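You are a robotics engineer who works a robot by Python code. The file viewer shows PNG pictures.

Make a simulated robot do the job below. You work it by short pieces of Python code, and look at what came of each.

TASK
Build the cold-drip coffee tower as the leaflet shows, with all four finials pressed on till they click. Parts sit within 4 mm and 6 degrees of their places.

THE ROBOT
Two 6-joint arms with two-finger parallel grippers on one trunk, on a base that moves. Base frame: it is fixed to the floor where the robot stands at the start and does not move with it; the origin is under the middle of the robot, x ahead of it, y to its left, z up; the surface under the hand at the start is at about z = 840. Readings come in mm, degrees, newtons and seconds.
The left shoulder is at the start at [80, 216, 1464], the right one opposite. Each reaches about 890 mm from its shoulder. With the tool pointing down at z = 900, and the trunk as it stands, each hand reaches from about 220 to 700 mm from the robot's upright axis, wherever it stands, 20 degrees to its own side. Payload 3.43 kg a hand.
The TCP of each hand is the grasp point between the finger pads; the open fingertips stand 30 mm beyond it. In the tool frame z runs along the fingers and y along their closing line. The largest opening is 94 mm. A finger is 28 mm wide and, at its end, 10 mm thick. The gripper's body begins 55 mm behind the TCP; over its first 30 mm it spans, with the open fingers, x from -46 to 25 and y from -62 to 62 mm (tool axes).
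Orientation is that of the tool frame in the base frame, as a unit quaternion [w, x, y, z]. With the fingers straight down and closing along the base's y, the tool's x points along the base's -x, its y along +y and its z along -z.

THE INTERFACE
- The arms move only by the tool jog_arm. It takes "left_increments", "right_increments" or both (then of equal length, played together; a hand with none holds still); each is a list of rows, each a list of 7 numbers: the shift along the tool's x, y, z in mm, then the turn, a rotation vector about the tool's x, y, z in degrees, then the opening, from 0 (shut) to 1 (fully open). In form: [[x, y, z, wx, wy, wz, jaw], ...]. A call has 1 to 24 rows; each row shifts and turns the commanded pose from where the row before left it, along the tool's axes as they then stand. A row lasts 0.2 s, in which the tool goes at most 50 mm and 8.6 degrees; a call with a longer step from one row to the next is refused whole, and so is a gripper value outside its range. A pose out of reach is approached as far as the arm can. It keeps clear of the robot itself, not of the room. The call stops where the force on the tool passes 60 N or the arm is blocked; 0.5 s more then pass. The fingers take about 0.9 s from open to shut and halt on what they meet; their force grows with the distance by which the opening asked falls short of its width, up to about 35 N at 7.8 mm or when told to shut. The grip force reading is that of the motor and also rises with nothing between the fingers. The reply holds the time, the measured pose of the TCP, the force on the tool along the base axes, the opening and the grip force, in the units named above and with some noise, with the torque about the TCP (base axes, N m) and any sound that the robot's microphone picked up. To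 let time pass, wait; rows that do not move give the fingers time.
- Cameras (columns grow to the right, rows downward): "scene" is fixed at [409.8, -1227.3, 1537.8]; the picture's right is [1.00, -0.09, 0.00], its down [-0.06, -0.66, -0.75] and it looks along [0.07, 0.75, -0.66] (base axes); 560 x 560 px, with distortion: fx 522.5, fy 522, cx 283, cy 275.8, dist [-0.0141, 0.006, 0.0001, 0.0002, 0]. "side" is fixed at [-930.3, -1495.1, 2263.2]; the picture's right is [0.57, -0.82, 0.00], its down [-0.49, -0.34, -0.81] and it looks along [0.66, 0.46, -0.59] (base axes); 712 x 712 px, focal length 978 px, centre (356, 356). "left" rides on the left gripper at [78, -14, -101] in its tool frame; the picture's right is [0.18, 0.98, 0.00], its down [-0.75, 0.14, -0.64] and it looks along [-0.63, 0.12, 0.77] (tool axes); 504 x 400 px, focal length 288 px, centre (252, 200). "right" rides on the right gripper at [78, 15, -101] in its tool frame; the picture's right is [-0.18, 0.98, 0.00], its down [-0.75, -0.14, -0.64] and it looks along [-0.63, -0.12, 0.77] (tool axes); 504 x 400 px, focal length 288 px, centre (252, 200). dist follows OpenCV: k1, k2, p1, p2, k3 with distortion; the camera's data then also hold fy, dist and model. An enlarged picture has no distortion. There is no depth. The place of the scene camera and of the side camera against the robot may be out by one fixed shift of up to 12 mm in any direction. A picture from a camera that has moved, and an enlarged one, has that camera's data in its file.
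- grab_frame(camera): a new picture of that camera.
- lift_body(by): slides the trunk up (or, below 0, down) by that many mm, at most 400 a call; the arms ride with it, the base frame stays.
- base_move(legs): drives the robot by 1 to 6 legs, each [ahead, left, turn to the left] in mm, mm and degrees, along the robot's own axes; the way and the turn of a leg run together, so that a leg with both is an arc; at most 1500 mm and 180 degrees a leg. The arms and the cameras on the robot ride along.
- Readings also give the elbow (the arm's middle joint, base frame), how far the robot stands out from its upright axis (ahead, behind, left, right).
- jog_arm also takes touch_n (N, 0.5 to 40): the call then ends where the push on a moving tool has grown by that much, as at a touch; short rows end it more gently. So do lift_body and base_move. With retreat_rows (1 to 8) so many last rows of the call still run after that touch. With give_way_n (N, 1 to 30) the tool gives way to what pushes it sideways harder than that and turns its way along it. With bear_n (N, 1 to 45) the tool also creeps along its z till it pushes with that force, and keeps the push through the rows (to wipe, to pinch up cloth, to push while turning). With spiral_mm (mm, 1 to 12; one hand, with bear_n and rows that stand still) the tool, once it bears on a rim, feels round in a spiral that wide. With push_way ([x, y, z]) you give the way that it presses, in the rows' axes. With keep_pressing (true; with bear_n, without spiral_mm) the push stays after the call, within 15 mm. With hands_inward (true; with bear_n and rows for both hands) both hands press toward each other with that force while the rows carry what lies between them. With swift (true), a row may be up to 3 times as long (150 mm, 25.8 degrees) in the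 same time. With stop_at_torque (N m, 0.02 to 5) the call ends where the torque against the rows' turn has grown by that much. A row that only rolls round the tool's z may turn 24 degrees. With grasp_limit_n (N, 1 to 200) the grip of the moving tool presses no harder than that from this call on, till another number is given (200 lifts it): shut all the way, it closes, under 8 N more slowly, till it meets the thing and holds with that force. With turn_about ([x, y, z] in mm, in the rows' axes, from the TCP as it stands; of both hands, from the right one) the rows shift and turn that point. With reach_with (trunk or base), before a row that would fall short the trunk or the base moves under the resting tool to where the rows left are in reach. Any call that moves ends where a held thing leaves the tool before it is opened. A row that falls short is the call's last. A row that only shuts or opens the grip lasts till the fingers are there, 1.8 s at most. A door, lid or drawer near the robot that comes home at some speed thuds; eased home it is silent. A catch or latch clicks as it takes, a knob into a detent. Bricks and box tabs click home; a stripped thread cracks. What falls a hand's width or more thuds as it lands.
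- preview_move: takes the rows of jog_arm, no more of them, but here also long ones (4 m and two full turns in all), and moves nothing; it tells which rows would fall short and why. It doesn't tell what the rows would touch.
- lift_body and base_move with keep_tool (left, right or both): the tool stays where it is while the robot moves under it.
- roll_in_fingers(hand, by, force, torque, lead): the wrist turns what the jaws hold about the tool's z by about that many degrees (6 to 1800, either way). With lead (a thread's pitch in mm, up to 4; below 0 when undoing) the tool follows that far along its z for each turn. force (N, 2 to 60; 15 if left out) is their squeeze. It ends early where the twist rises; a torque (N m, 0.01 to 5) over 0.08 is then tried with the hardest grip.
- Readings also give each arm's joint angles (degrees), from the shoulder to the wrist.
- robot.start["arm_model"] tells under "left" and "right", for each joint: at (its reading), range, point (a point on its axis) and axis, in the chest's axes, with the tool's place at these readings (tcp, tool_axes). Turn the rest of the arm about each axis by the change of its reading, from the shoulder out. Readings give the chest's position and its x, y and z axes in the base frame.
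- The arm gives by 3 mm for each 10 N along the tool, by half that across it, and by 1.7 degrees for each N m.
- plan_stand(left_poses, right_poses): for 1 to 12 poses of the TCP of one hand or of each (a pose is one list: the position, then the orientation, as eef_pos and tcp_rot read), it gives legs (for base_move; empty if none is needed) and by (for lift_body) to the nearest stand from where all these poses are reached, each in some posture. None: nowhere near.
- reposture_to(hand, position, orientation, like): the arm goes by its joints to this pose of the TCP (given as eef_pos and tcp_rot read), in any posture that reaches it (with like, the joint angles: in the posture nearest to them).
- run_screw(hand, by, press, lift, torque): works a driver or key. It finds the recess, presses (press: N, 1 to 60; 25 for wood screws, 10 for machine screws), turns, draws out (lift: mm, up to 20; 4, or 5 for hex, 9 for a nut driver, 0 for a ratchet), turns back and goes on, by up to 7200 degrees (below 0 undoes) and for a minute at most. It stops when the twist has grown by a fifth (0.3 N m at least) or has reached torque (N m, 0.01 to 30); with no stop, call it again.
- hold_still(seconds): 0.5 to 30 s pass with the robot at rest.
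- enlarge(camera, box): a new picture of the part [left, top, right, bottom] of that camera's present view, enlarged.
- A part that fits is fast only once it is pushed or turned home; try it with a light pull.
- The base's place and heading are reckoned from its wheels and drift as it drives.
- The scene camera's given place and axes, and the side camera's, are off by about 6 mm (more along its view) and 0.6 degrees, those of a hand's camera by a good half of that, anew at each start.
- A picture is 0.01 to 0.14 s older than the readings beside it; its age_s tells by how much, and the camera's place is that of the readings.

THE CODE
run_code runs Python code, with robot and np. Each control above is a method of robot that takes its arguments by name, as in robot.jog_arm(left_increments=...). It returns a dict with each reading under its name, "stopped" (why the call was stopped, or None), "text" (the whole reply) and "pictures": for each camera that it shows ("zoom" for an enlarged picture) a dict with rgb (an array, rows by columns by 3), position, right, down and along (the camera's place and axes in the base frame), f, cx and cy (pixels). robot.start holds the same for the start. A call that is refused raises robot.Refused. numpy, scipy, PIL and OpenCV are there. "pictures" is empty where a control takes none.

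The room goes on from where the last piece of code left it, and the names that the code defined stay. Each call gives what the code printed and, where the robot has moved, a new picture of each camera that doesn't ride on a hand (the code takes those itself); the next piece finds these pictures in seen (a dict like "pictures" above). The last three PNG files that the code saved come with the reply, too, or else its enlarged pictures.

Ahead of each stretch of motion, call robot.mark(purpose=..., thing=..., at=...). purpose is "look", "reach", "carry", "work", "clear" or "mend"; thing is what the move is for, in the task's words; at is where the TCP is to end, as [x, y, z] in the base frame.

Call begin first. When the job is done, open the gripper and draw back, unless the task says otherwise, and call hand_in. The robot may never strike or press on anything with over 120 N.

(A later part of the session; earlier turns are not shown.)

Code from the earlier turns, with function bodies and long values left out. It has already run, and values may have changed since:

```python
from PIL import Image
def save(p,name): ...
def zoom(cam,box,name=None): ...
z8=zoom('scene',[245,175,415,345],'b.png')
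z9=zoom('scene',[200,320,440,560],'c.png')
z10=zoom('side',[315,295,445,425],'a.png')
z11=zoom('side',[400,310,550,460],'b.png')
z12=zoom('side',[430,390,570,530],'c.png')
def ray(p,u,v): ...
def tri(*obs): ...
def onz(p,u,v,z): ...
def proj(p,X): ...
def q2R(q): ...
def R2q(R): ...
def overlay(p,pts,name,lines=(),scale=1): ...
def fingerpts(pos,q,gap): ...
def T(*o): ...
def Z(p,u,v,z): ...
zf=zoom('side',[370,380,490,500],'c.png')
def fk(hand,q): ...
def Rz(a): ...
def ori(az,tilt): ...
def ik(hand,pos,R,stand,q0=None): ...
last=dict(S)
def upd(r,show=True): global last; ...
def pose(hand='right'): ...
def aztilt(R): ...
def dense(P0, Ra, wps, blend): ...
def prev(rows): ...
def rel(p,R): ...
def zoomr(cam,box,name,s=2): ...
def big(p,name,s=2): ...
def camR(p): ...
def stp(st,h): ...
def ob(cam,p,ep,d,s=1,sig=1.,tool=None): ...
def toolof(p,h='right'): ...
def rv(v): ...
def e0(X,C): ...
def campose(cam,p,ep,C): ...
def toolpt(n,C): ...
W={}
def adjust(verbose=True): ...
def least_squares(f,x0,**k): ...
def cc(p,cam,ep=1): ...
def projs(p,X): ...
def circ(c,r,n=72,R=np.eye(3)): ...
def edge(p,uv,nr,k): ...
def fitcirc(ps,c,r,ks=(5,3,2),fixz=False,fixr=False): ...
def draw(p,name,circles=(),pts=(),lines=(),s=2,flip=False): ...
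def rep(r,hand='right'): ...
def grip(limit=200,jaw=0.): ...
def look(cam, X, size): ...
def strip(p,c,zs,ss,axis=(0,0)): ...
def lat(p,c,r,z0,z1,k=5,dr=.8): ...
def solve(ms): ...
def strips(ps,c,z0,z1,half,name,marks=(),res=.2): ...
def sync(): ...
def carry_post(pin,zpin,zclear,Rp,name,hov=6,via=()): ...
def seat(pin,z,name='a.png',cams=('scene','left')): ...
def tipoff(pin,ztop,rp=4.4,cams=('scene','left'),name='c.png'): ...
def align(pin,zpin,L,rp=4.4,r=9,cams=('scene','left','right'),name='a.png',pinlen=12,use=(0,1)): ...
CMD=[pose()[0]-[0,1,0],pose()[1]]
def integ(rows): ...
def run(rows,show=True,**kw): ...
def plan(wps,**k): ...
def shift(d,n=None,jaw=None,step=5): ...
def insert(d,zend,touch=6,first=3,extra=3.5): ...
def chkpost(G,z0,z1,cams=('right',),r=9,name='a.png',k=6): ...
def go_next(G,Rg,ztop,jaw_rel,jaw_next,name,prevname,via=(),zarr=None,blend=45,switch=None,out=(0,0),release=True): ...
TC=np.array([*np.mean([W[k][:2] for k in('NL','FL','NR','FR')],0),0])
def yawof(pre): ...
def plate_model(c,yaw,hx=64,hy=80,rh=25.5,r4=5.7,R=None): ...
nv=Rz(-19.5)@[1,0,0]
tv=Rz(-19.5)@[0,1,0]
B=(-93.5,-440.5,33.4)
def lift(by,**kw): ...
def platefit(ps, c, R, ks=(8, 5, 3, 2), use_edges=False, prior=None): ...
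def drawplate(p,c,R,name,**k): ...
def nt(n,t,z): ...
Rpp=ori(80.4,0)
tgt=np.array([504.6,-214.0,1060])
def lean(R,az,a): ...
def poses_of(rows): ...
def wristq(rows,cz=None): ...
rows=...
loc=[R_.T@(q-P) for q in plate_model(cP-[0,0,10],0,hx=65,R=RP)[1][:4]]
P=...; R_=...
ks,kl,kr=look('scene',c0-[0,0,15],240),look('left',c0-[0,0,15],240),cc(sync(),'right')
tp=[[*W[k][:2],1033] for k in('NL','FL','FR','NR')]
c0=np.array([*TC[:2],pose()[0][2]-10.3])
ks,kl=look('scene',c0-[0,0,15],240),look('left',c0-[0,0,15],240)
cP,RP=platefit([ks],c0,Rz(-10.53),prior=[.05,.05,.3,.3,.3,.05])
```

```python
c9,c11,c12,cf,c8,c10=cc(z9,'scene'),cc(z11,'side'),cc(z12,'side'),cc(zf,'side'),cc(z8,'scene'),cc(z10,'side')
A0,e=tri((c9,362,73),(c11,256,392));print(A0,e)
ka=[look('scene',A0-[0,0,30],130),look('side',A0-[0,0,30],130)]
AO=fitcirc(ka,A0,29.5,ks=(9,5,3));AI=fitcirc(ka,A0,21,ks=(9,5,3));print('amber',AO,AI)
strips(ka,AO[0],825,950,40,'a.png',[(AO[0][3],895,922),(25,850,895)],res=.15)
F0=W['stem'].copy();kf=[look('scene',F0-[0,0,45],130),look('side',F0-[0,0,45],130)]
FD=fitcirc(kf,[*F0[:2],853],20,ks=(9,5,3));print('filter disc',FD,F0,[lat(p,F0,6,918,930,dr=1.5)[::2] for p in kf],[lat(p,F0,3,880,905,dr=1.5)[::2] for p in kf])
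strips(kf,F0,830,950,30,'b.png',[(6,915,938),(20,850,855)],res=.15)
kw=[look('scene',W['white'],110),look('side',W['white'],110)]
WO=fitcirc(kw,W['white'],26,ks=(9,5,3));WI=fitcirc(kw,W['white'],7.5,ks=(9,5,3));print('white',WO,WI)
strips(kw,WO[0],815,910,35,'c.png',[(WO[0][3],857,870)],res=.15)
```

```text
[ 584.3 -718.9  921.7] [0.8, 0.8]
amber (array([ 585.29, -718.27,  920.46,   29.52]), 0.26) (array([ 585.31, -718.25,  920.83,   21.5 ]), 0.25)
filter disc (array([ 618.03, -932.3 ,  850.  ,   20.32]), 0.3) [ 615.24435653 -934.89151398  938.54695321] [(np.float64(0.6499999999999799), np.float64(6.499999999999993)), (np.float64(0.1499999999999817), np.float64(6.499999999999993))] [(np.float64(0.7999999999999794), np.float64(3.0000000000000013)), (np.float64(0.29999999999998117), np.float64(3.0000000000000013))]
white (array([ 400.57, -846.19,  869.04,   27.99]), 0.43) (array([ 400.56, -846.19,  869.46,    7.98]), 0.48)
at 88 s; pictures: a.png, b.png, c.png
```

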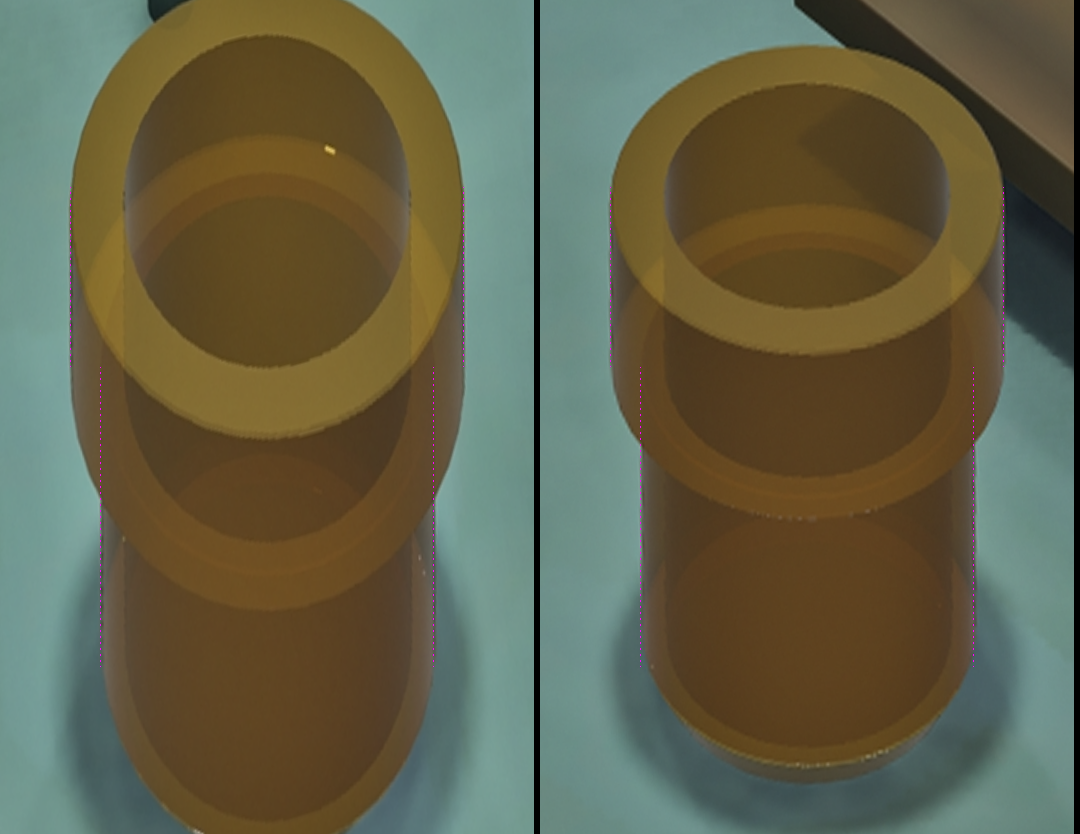

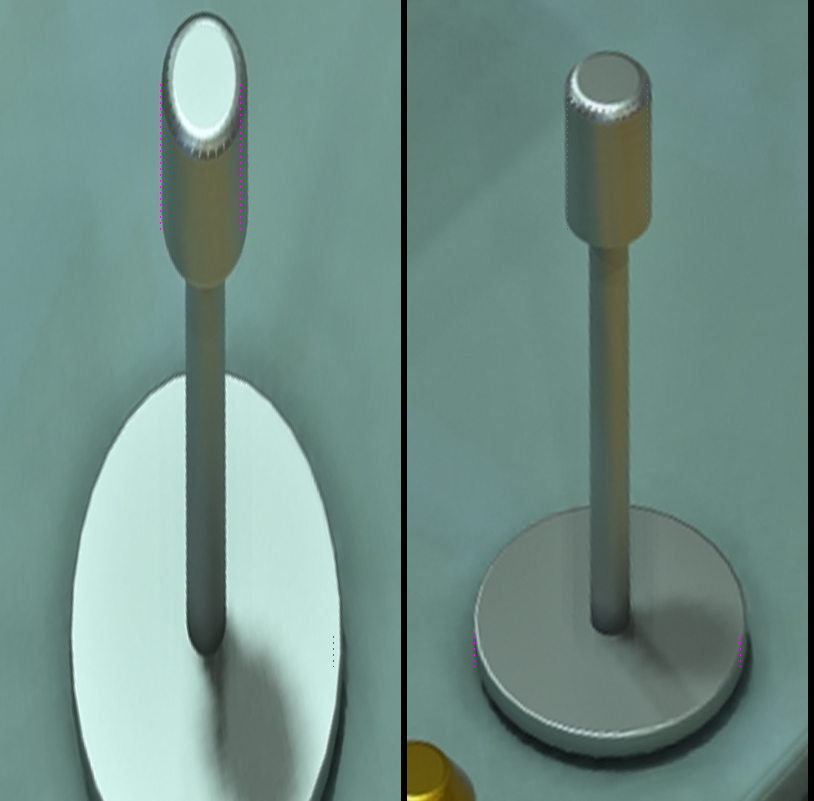

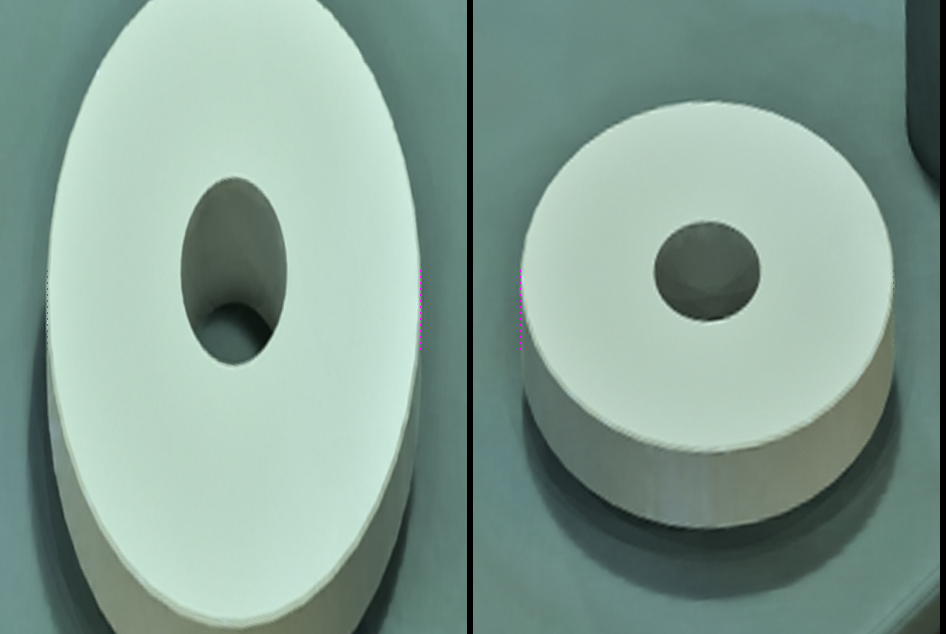

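```python
Ga=np.array([585.3,-718.3,931.5]);Ra=ori(5,20)
robot.mark(purpose='clear',thing='middle shelf',at=[504,-214,1085])
run([[0,0,0,0,0,0,.58]]);CMD[0][2]=pose()[0][2];P0=CMD[0].copy()
rows=plan([([P0[0],P0[1],1090],Rpp),([545,-390,1075],ori(50,14)),(Ga+[0,0,105],Ra),(Ga,Ra)],jaw=.58,blend=[22,80,60])
for i,r_ in enumerate(rows): r_[6]=.58 if i<6 else .88
print(wristq(rows))
if 'every row' in prev(rows):
    robot.mark(purpose='reach',thing='amber basket',at=[float(x) for x in Ga])
    run(rows)
    kr=cc(sync(),'right');f=fitcirc([kr],AO[0][:3],29.5,ks=(8,5,3),fixz=True,fixr=True);print(f,f[0][:2]-pose()[0][:2])
    draw(kr,'a.png',[f[0]],flip=True)
    c0=np.array([*TC[:2],1015]);ks,kl=look('scene',c0-[0,0,15],240),look('left',c0-[0,0,15],240)
    cP,RP=platefit([ks,kl],c0,Rz(-10.53));drawplate(ks,cP,RP,'b.png',s=1)
```

```text
t 88.9 stop None pos [ 504.8  -217.22 1026.11] az/tilt/roll [80.67 -0.06  0.16] F [0.3, 0.5, 0.3] T [0.01, 0.0, -0.05] gap 54.2 grip 0.0 chest 1471.4
   meas-cmd [ 0.4 -2.7  0.2]
[(-105, 0.0), (-109, 0.0), (-113, 0.0), (-114, 0.0), (-113, 0.0), (-112, 0.0), (-110, 0.0), (-108, 0.0), (-107, 0.0), (-106, 0.0), (-105, 0.0), (-103, 0.0), (-101, 0.0), (-99, 0.0), (-96, 0.0), (-91, 0.0), (-85, 0.0), (-81, 0.0), (-78, 0.0), (-77, 0.0)]
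20 rows: every row is in reach
t 93.3 stop None pos [ 584.65 -718.12  932.18] az/tilt/roll [ 5.22 20.06 -0.11] F [0.2, 0.5, 0.0] T [-0.02, 0.0, -0.01] gap 82.4 grip 0.1 chest 1471.4
   meas-cmd [-0.7  0.2  0.7]
(array([ 585.2 , -716.91,  920.46,   29.5 ]), 0.41) [0.55 1.21]
shelf centre [ 547.5 -224.  1015.5] yaw/pitch/roll [-10.55  -0.11  -0.05] res 0.51
at 93 s; pictures: scene, side, a.png, b.png
```

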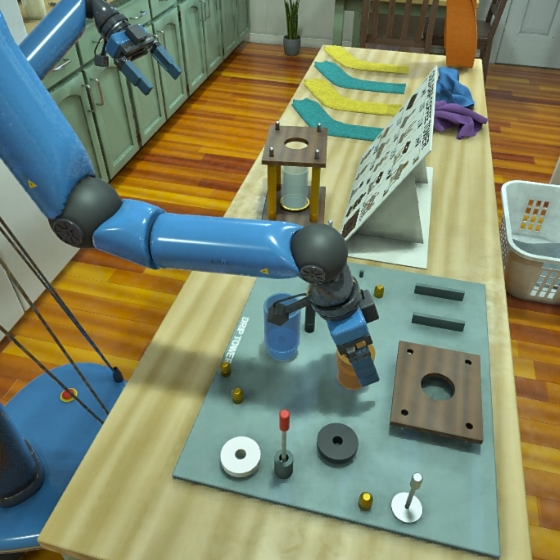

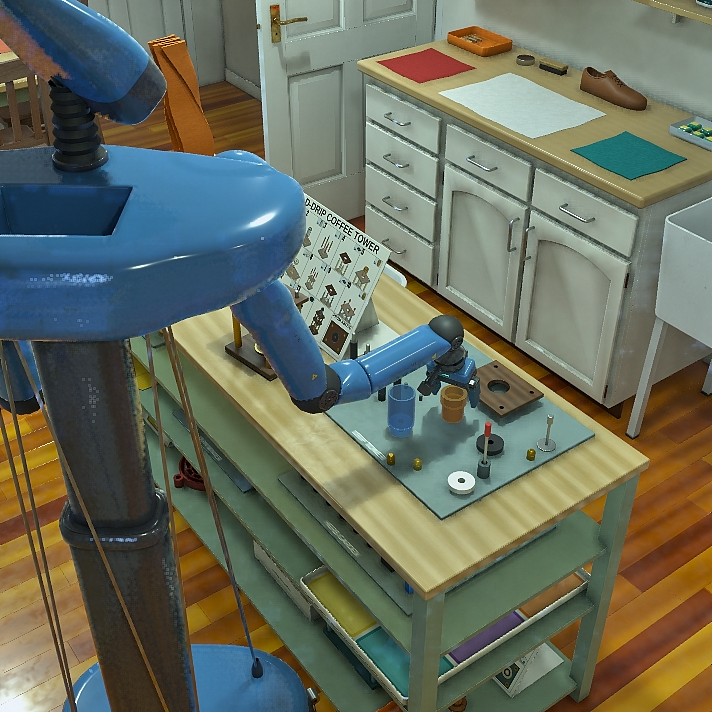

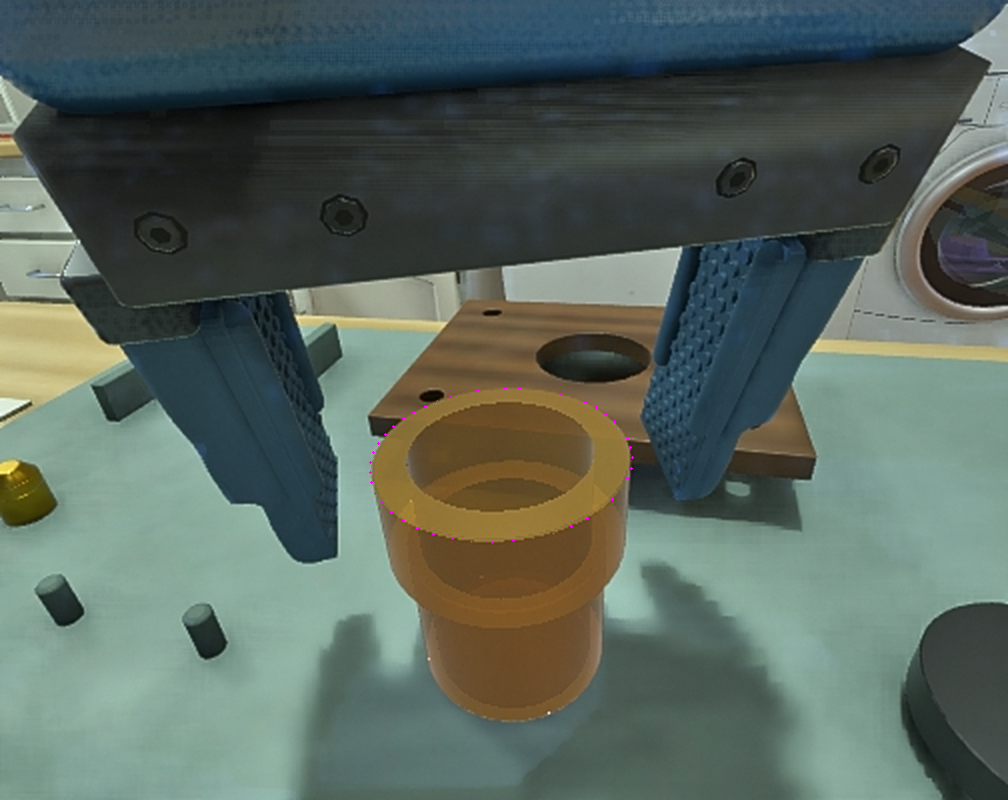

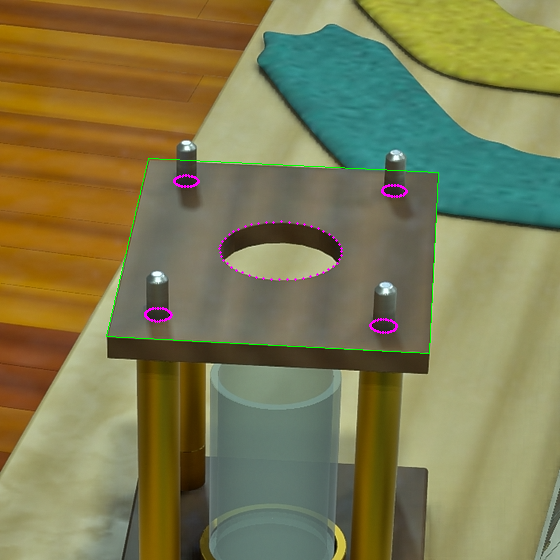

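```python
robot.mark(purpose='reach',thing='amber basket',at=[float(x) for x in Ga])
grip(25)
La=pose()[0][2]-849.8;HC=cP.copy();P0=CMD[0].copy()
tgt=np.array([HC[0]-.3,HC[1]+.3,1015.3+9+La])
rows=plan([(P0+[8,0,150],None),([570,-400,1135],None),(tgt+[0,0,32],ori(8,20)),(tgt,ori(8,20))],jaw=0,blend=[70,80,28])
print(wristq(rows))
def coax(c,r,z0,z1,cams=('scene','left'),size=170,k=5,name='a.png',marks=None,zr=(-25,70)):
    ps=[look(c_,[c[0],c[1],(z0+z1)/2],size) for c_ in cams]
    ms=[lat(p,c,r,z0,z1,k=k,dr=.4) for p in ps];print('lateral',[(round(float(m[0]),2),round(float(m[2]),1)) for m in ms])
    strips(ps,c,z0+zr[0],z0+zr[1],r+16,name,marks or [(r,z0,z1)],res=.16);return ps,ms
if 56<last['right_finger_gap']<62 and 'every row' in prev(rows):
    robot.mark(purpose='carry',thing='amber basket',at=[float(HC[0]),float(HC[1]),1052.])
    run(rows);zb_=pose()[0][2]-La
    ps,ms=coax(HC,25,zb_+8,zb_+28,marks=[(25,zb_,zb_+45),(25.8,1013,1017)],zr=(-40,60))
    hs=[lat(p,HC,25.8,1015,1015.6,k=3,dr=.3) for p in ps];print('hole',[(round(float(m[0]),2),round(float(m[2]),1)) for m in hs])
    print(solve([(m[0]-h[0],m[1]) for m,h in zip(ms,hs)]))
    kr=look('right',[HC[0],HC[1],1030],130);draw(kr,'b.png',[[*HC,25.8],[*HC[:2],zb_+2.5,25],[*HC[:2],zb_+70.7,29.5]],flip=True)
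```

```text
t 95.2 stop None pos [ 584.55 -718.46  931.96] az/tilt/roll [ 5.15 20.02 -0.04] F [-0.3, -0.7, 0.4] T [-0.03, 0.02, 0.0] gap 58.0 grip 23.7 chest 1471.4
   meas-cmd [-0.6 -0.2  0.3]
[(-79, 0.0), (-83, 0.0), (-89, 0.0), (-95, 0.0), (-101, 0.0), (-104, 0.0), (-106, 0.0), (-107, 0.0), (-108, 0.0), (-109, 0.0), (-110, 0.0), (-110, 0.0), (-110, 0.0), (-109, 0.0), (-108, 0.0), (-107, 0.0), (-105, 0.0), (-102, 0.0), (-101, 0.0)]
19 rows: every row is in reach
t 99.4 stop None pos [ 548.46 -225.23 1108.97] az/tilt/roll [ 7.92 20.14  0.06] F [0.4, 0.1, -1.5] T [0.01, -0.01, -0.04] gap 58.0 grip 22.8 chest 1471.4
   meas-cmd [ 1.3 -1.5  2.5]
lateral [(2.55, 24.7), (-0.7, 25.0)]
hole [(-0.15, 26.0), (-1.7, 25.7)]
(array([ 2.38, -2.61]), array([ 0., -0.]))
at 99 s; pictures: scene, side, a.png, b.png
```

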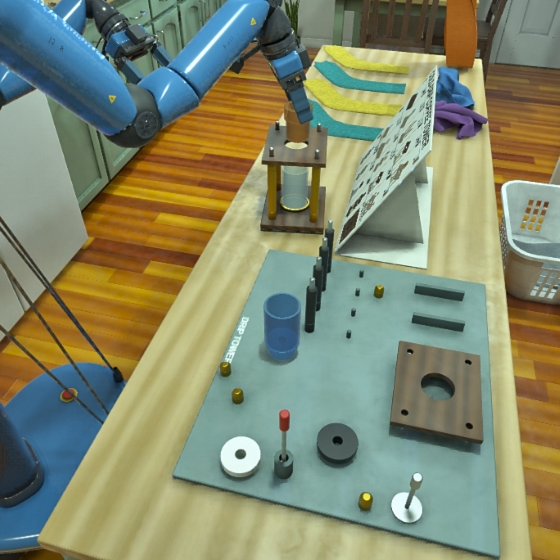

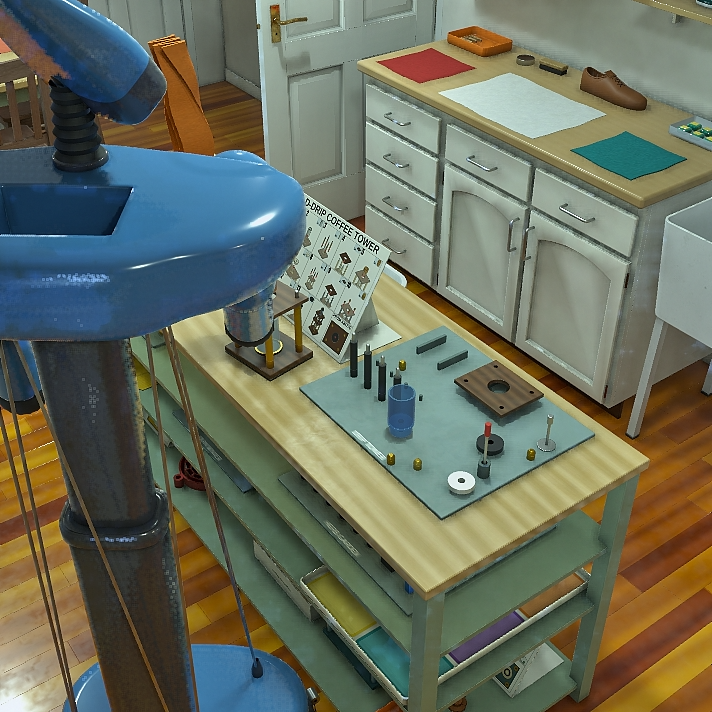

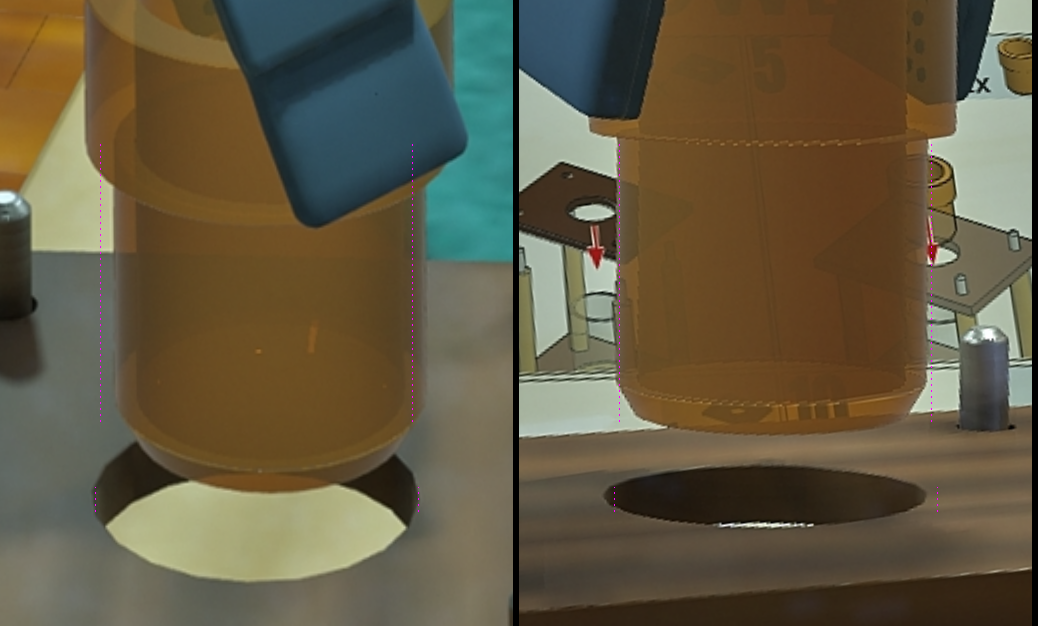

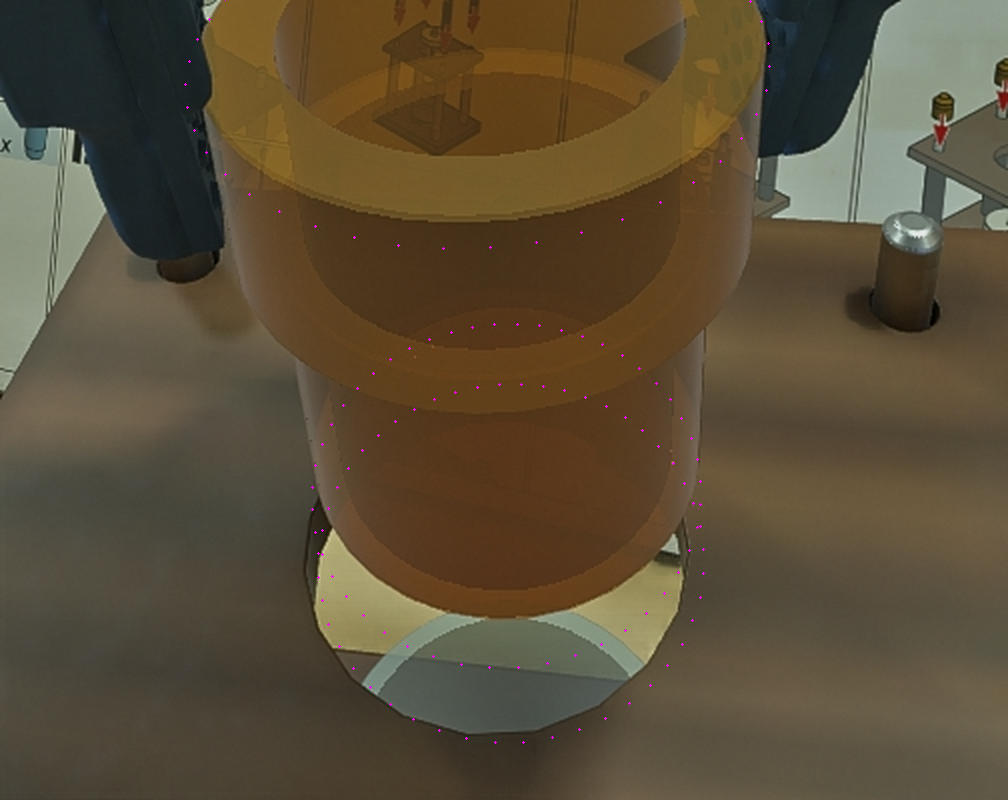

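```python
zend=1015.3+(La-45.7)
insert([2.0,-2.1],zend,touch=5,first=5);print(pose()[0][2]-zend)
ps,ms=coax(HC,29.5,1020,1035,marks=[(29.5,1015.3,1040.3)],zr=(-60,40))
```

```text
t 103.1 stop stopped in row 15 (right hand): the force on the tool changed by as much as was asked; the commanded pose now lies on the row's line, as far along as the tool got pos [ 544.79 -221.   1051.96] az/tilt/roll [ 7.93 20.08 -0.  ] F [-0.9, 1.0, 1.0] T [-0.06, 0.0, 0.0] gap 58.0 grip 22.7 chest 1471.4
   ["stopped in row 15 (right hand): the force on the tool changed by as much as was asked; the commanded pose now lies on the row's line, as far along as the tool got"]
   meas-cmd [-0.7  1.   5.6]
0.20000000000004547
lateral [(0.05, 29.1), (-2.25, 29.1)]
at 103 s; pictures: scene, side, a.png
```

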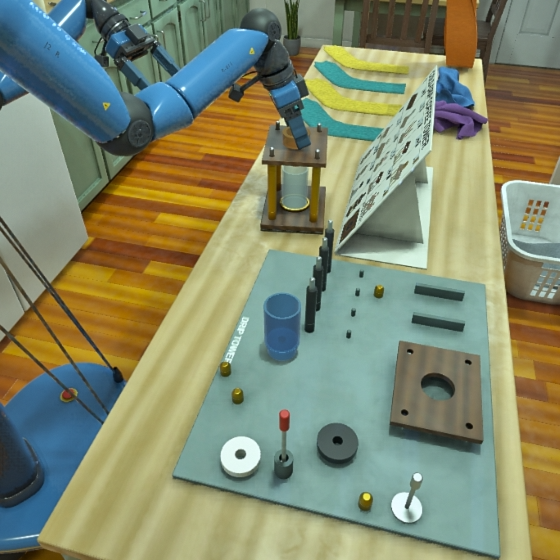

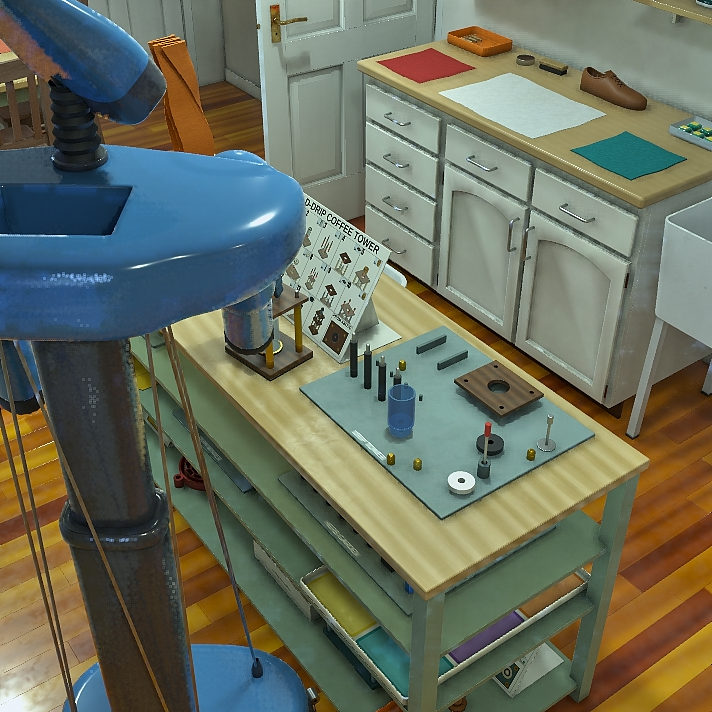

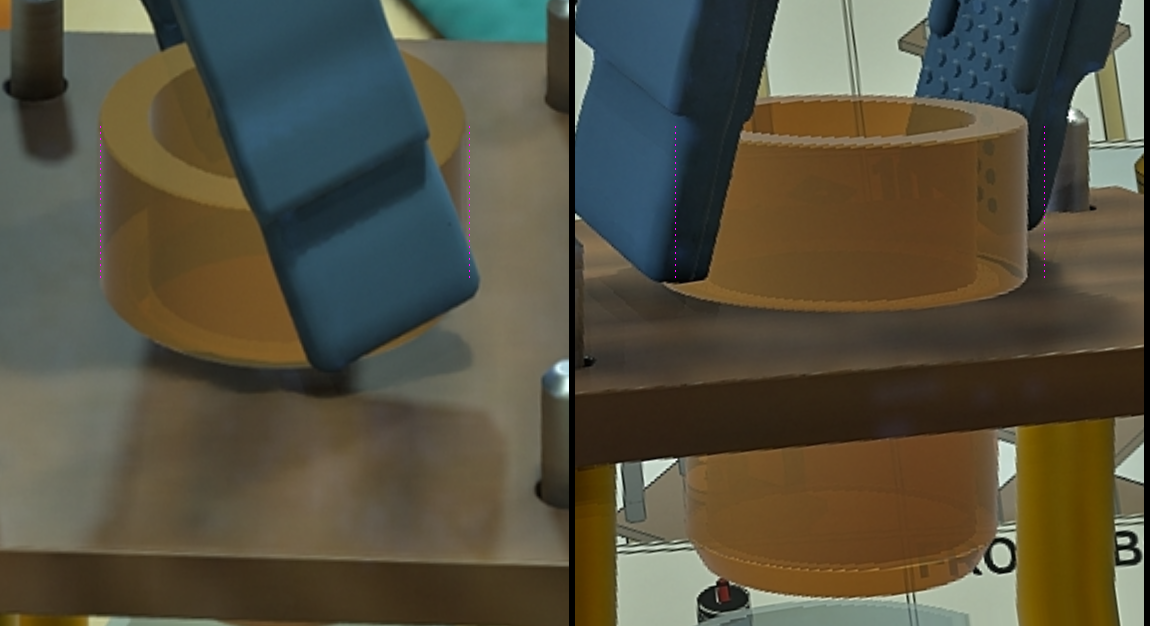

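```python
FC=np.array([616.3,-934.0,0]);azf=-22;Rf=ori(azf,20);uf=Rz(azf)@[1,0,0]
Gf=FC-3*uf+[0,0,952.5]
robot.mark(purpose='clear',thing='amber basket',at=[545,-221,1100])
run([[0,0,0,0,0,0,.8]]);CMD[0][2]=pose()[0][2];P0=CMD[0].copy()
rows=plan([([P0[0],P0[1],1110],None),(Gf+[0,0,95],Rf),(Gf,Rf)],jaw=.8,blend=[30,70],v=46)
for i,r_ in enumerate(rows): r_[6]=.8 if i<6 else .42
print(wristq(rows))
if 'every row' in prev(rows):
    robot.mark(purpose='reach',thing='filter with stem',at=[float(x) for x in Gf])
    run(rows)
    ps=[look('right',[*FC[:2],905],130),look('scene',[*FC[:2],895],150)]
    ms=[lat(p,FC,3,880,900,dr=.4) for p in ps];print([m[0] for m in ms],'filter minus planned',solve(ms)[0],'hand minus planned',pose()[0]-Gf)
    strips(ps,FC,835,960,35,'a.png',[(3,860,915),(6.5,918,938)])
```

```text
t 103.8 stop None pos [ 544.3  -220.37 1049.78] az/tilt/roll [ 7.9  20.14 -0.1 ] F [0.1, -0.6, -0.3] T [-0.02, -0.01, -0.01] gap 75.1 grip 0.2 chest 1471.4
   meas-cmd [-0.8  1.1 -2.2]
[(-94, 0.0), (-98, 0.0), (-103, 0.0), (-104, 0.0), (-105, 0.0), (-105, 0.0), (-105, 0.0), (-105, 0.0), (-104, 0.0), (-103, 0.0), (-102, 0.0), (-101, 0.0), (-99, 0.0), (-97, 0.0), (-95, 0.0), (-93, 0.0), (-89, 0.0), (-83, 0.0), (-76, 0.0), (-71, 0.0), (-68, 0.0), (-66, 0.0)]
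22 rows: every row is in reach
t 108.6 stop None pos [ 613.56 -934.51  951.87] az/tilt/roll [-21.99  20.08   0.13] F [-1.0, 0.2, -0.5] T [-0.01, 0.01, 0.0] gap 39.6 grip 0.0 chest 1471.4
   meas-cmd [ 0.  -1.6 -0.7]
[np.float64(0.29999999999998117), np.float64(4.599999999999966)] filter minus planned [ 3.87 -2.49] hand minus planned [ 0.04155156 -1.63381978 -0.63      ]
at 109 s; pictures: scene, side, a.png
```

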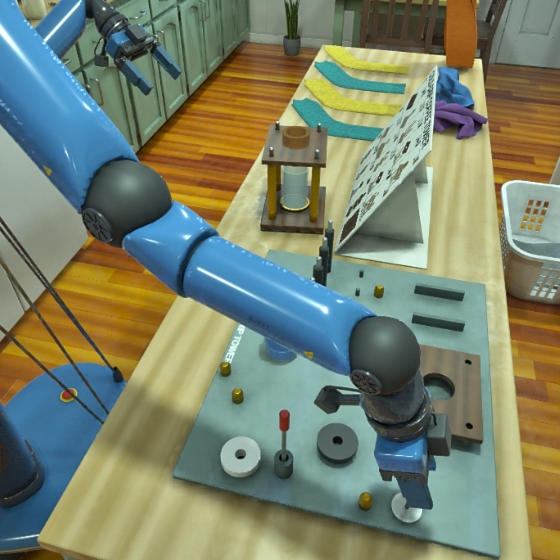

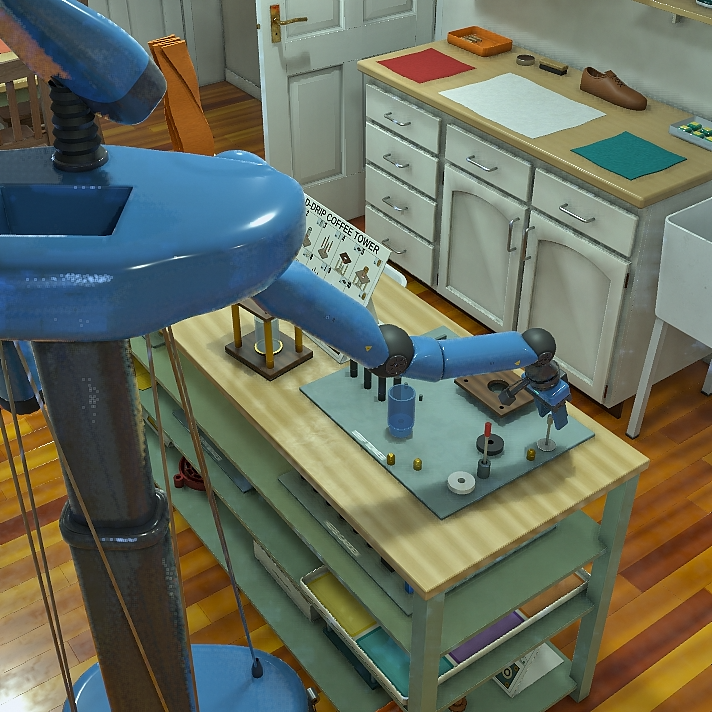

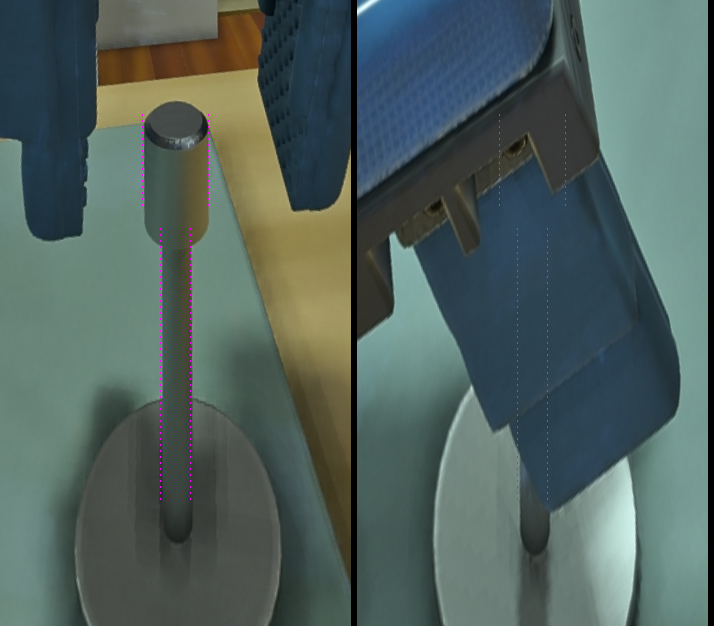

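```python
ps,ms=coax(HC,29.5,1020,1035,marks=[(29.5,1015.3,1040.3)],zr=(-20,40),name='c.png')
BC=HC.copy();BC[:2]+=solve(ms)[0];print('basket',BC)
robot.mark(purpose='reach',thing='filter with stem',at=[float(x) for x in Gf])
grip(200)
Lf=pose()[0][2]-849.8;P0=CMD[0].copy();Rq=ori(12,20);uq=Rz(12)@[1,0,0]
tgt=np.array([BC[0],BC[1],1040.3+8+Lf])-3*uq
rows=plan([(P0+[0,0,130],None),([600,-480,1150],None),(tgt+[0,0,25],Rq),(tgt,Rq)],jaw=0,blend=[80,80,22],v=46)
print(wristq(rows))
if 10<last['right_finger_gap']<15 and 'every row' in prev(rows):
    robot.mark(purpose='carry',thing='filter with stem',at=[float(BC[0]),float(BC[1]),1077.])
    run(rows);zb_=pose()[0][2]-Lf
    ps,ms=coax(BC,3,zb_+14,zb_+26,size=150);mt=[lat(p,BC,3,zb_+40,zb_+55,dr=.4) for p in ps]
    hs=[lat(p,BC,29.5,1020,1035,k=3,dr=.3) for p in ps];print('upper',[round(m[0],2) for m in mt],'basket',[(round(float(m[0]),2),round(float(m[2]),1)) for m in hs])
    d=solve([(m[0]-h[0],m[1]) for m,h in zip(ms,hs)])[0];print(d)
    strips(ps,BC,1010,zb_+95,38,'a.png',[(3,zb_+10,zb_+60),(20.3,zb_,zb_+4),(29.5,1020,1040),(21.5,1037,1043)],res=.16)
    kr=look('right',[BC[0],BC[1],1050],130);draw(kr,'b.png',[[*BC[:2],1040.3,21.5],[*BC[:2],zb_+4,20.3]],flip=True)
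```

```text
lateral [(-0.9, 29.5), (-2.95, 29.2)]
basket [ 547.03799614 -220.31726201 1015.52879257]
t 109.4 stop None pos [ 614.39 -934.66  951.49] az/tilt/roll [-22.    20.02   0.05] F [-0.2, -0.2, -0.8] T [-0.03, 0.0, 0.07] gap 11.7 grip 34.9 chest 1471.4
   meas-cmd [ 0.9 -1.4 -0.9]
[(-68, 0.0), (-72, 0.0), (-79, 0.0), (-87, 0.0), (-93, 0.0), (-97, 0.0), (-100, 0.0), (-103, 0.0), (-105, 0.0), (-107, 0.0), (-109, 0.0), (-110, 0.0), (-111, 0.0), (-112, 0.0), (-113, 0.0), (-113, 0.0), (-113, 0.0), (-113, 0.0), (-112, 0.0), (-112, 0.0), (-110, 0.0), (-108, 0.0), (-107, 0.0)]
23 rows: every row is in reach
t 114.4 stop None pos [ 543.48 -222.94 1150.12] az/tilt/roll [11.92 20.36  0.02] F [-0.9, 0.6, 0.0] T [0.01, -0.01, 0.02] gap 11.7 grip 34.7 chest 1471.4
   meas-cmd [-0.6 -2.   0.1]
lateral [(-1.55, 3.0), (2.3, 3.0)]
upper [np.float64(-1.55), np.float64(2.5)] basket [(0.45, 29.2), (0.1, 29.2)]
[-2.18 -1.26]
at 114 s; pictures: scene, side, c.png, a.png, b.png
```

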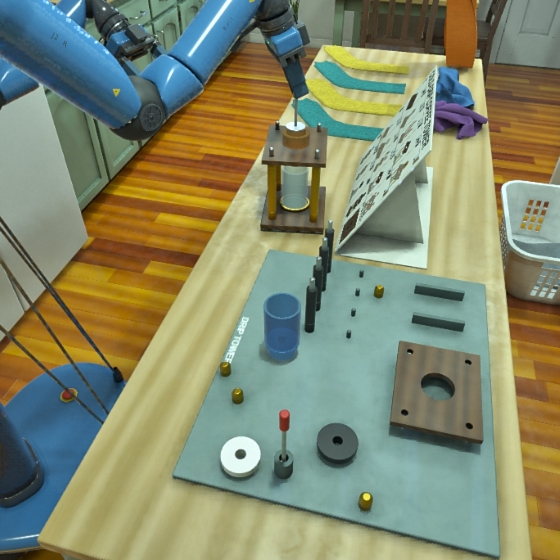

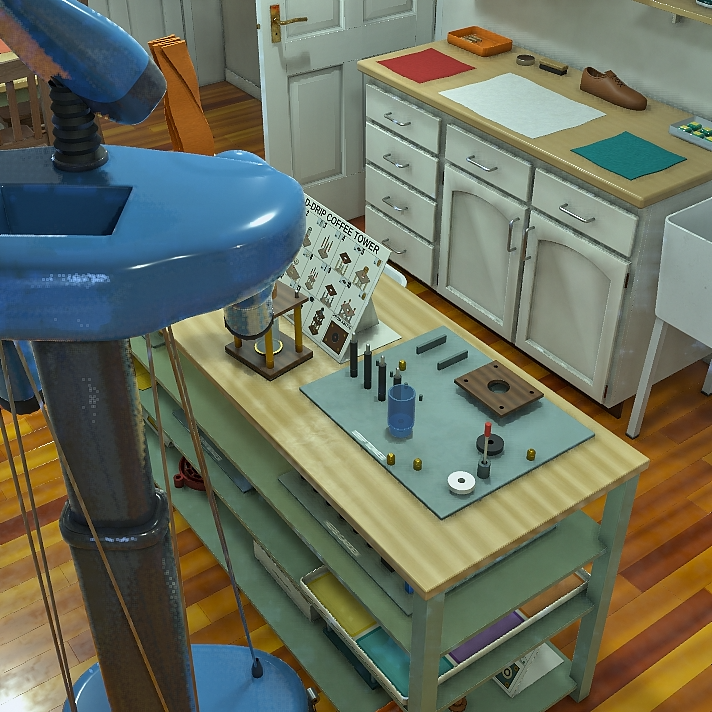

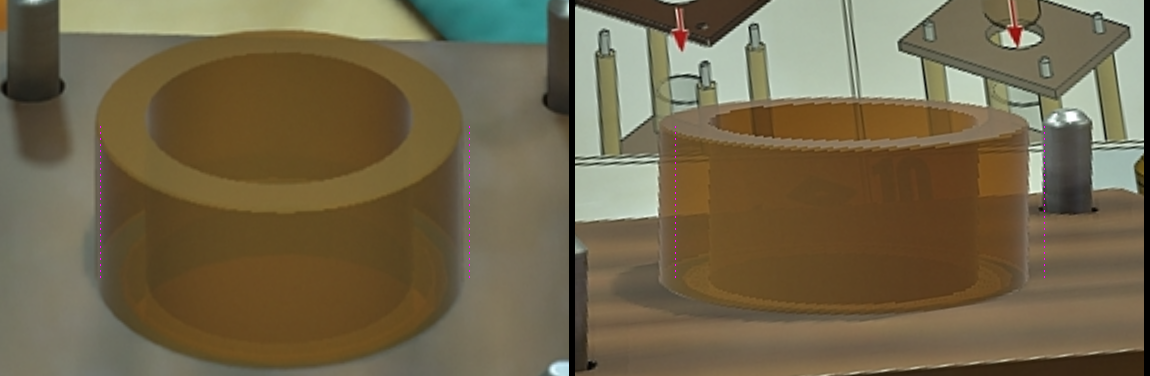

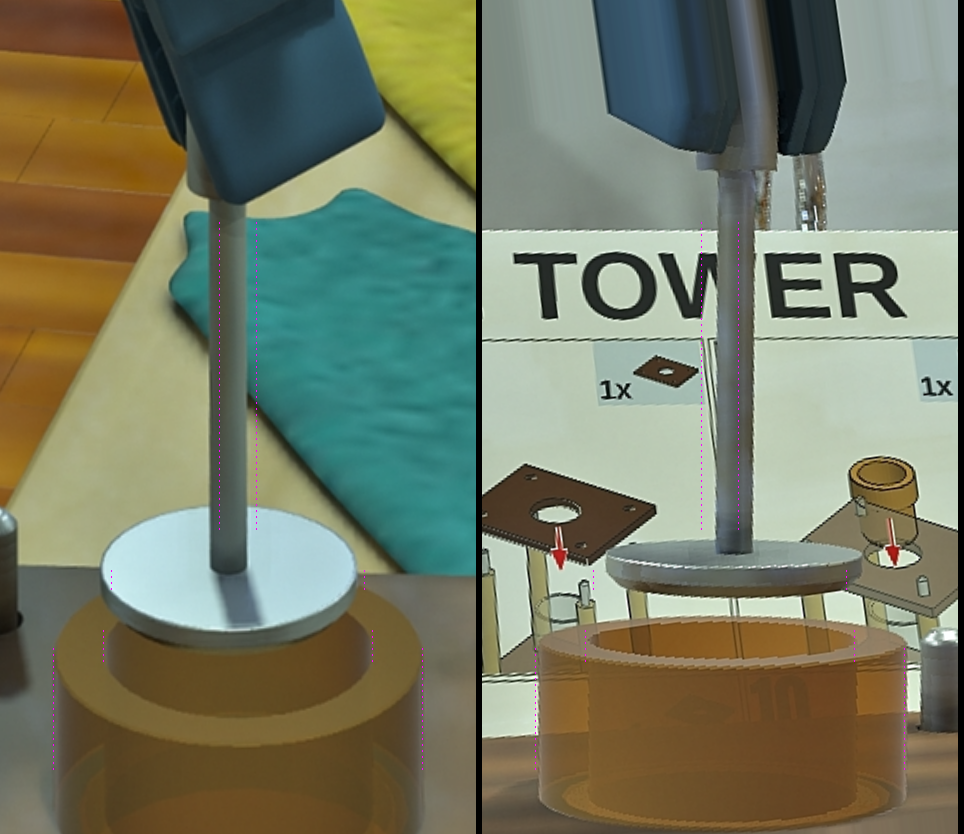

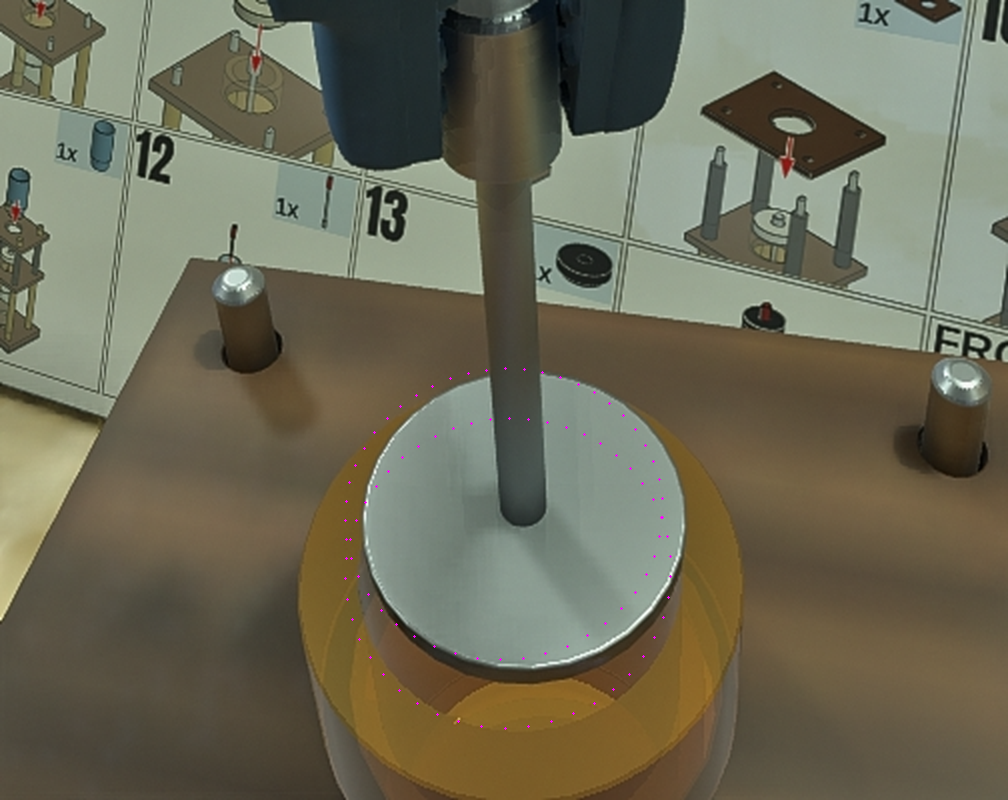

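```python
insert([-1.7,-1.1],973+Lf,touch=4,first=4,extra=2.5);print('disc z',pose()[0][2]-Lf)
ps=[look(c_,[BC[0],BC[1],1020],160) for c_ in('scene','left')];strips(ps,BC,950,1080,42,'a.png',[(29.5,1020,1040)],res=.18)
```

```text
t 119.0 stop stopped in row 19 (right hand): the force on the tool changed by as much as was asked; the commanded pose now lies on the row's line, as far along as the tool got pos [ 545.33 -220.   1076.82] az/tilt/roll [11.86 20.24 -0.12] F [-0.1, -0.7, 0.7] T [-0.03, -0.04, -0.03] gap 11.7 grip 34.9 chest 1471.4
   ["stopped in row 19 (right hand): the force on the tool changed by as much as was asked; the commanded pose now lies on the row's line, as far along as the tool got"]
   meas-cmd [-0.3  0.4  4.7]
disc z 975.1299999999999
at 119 s; pictures: scene, side, a.png
```

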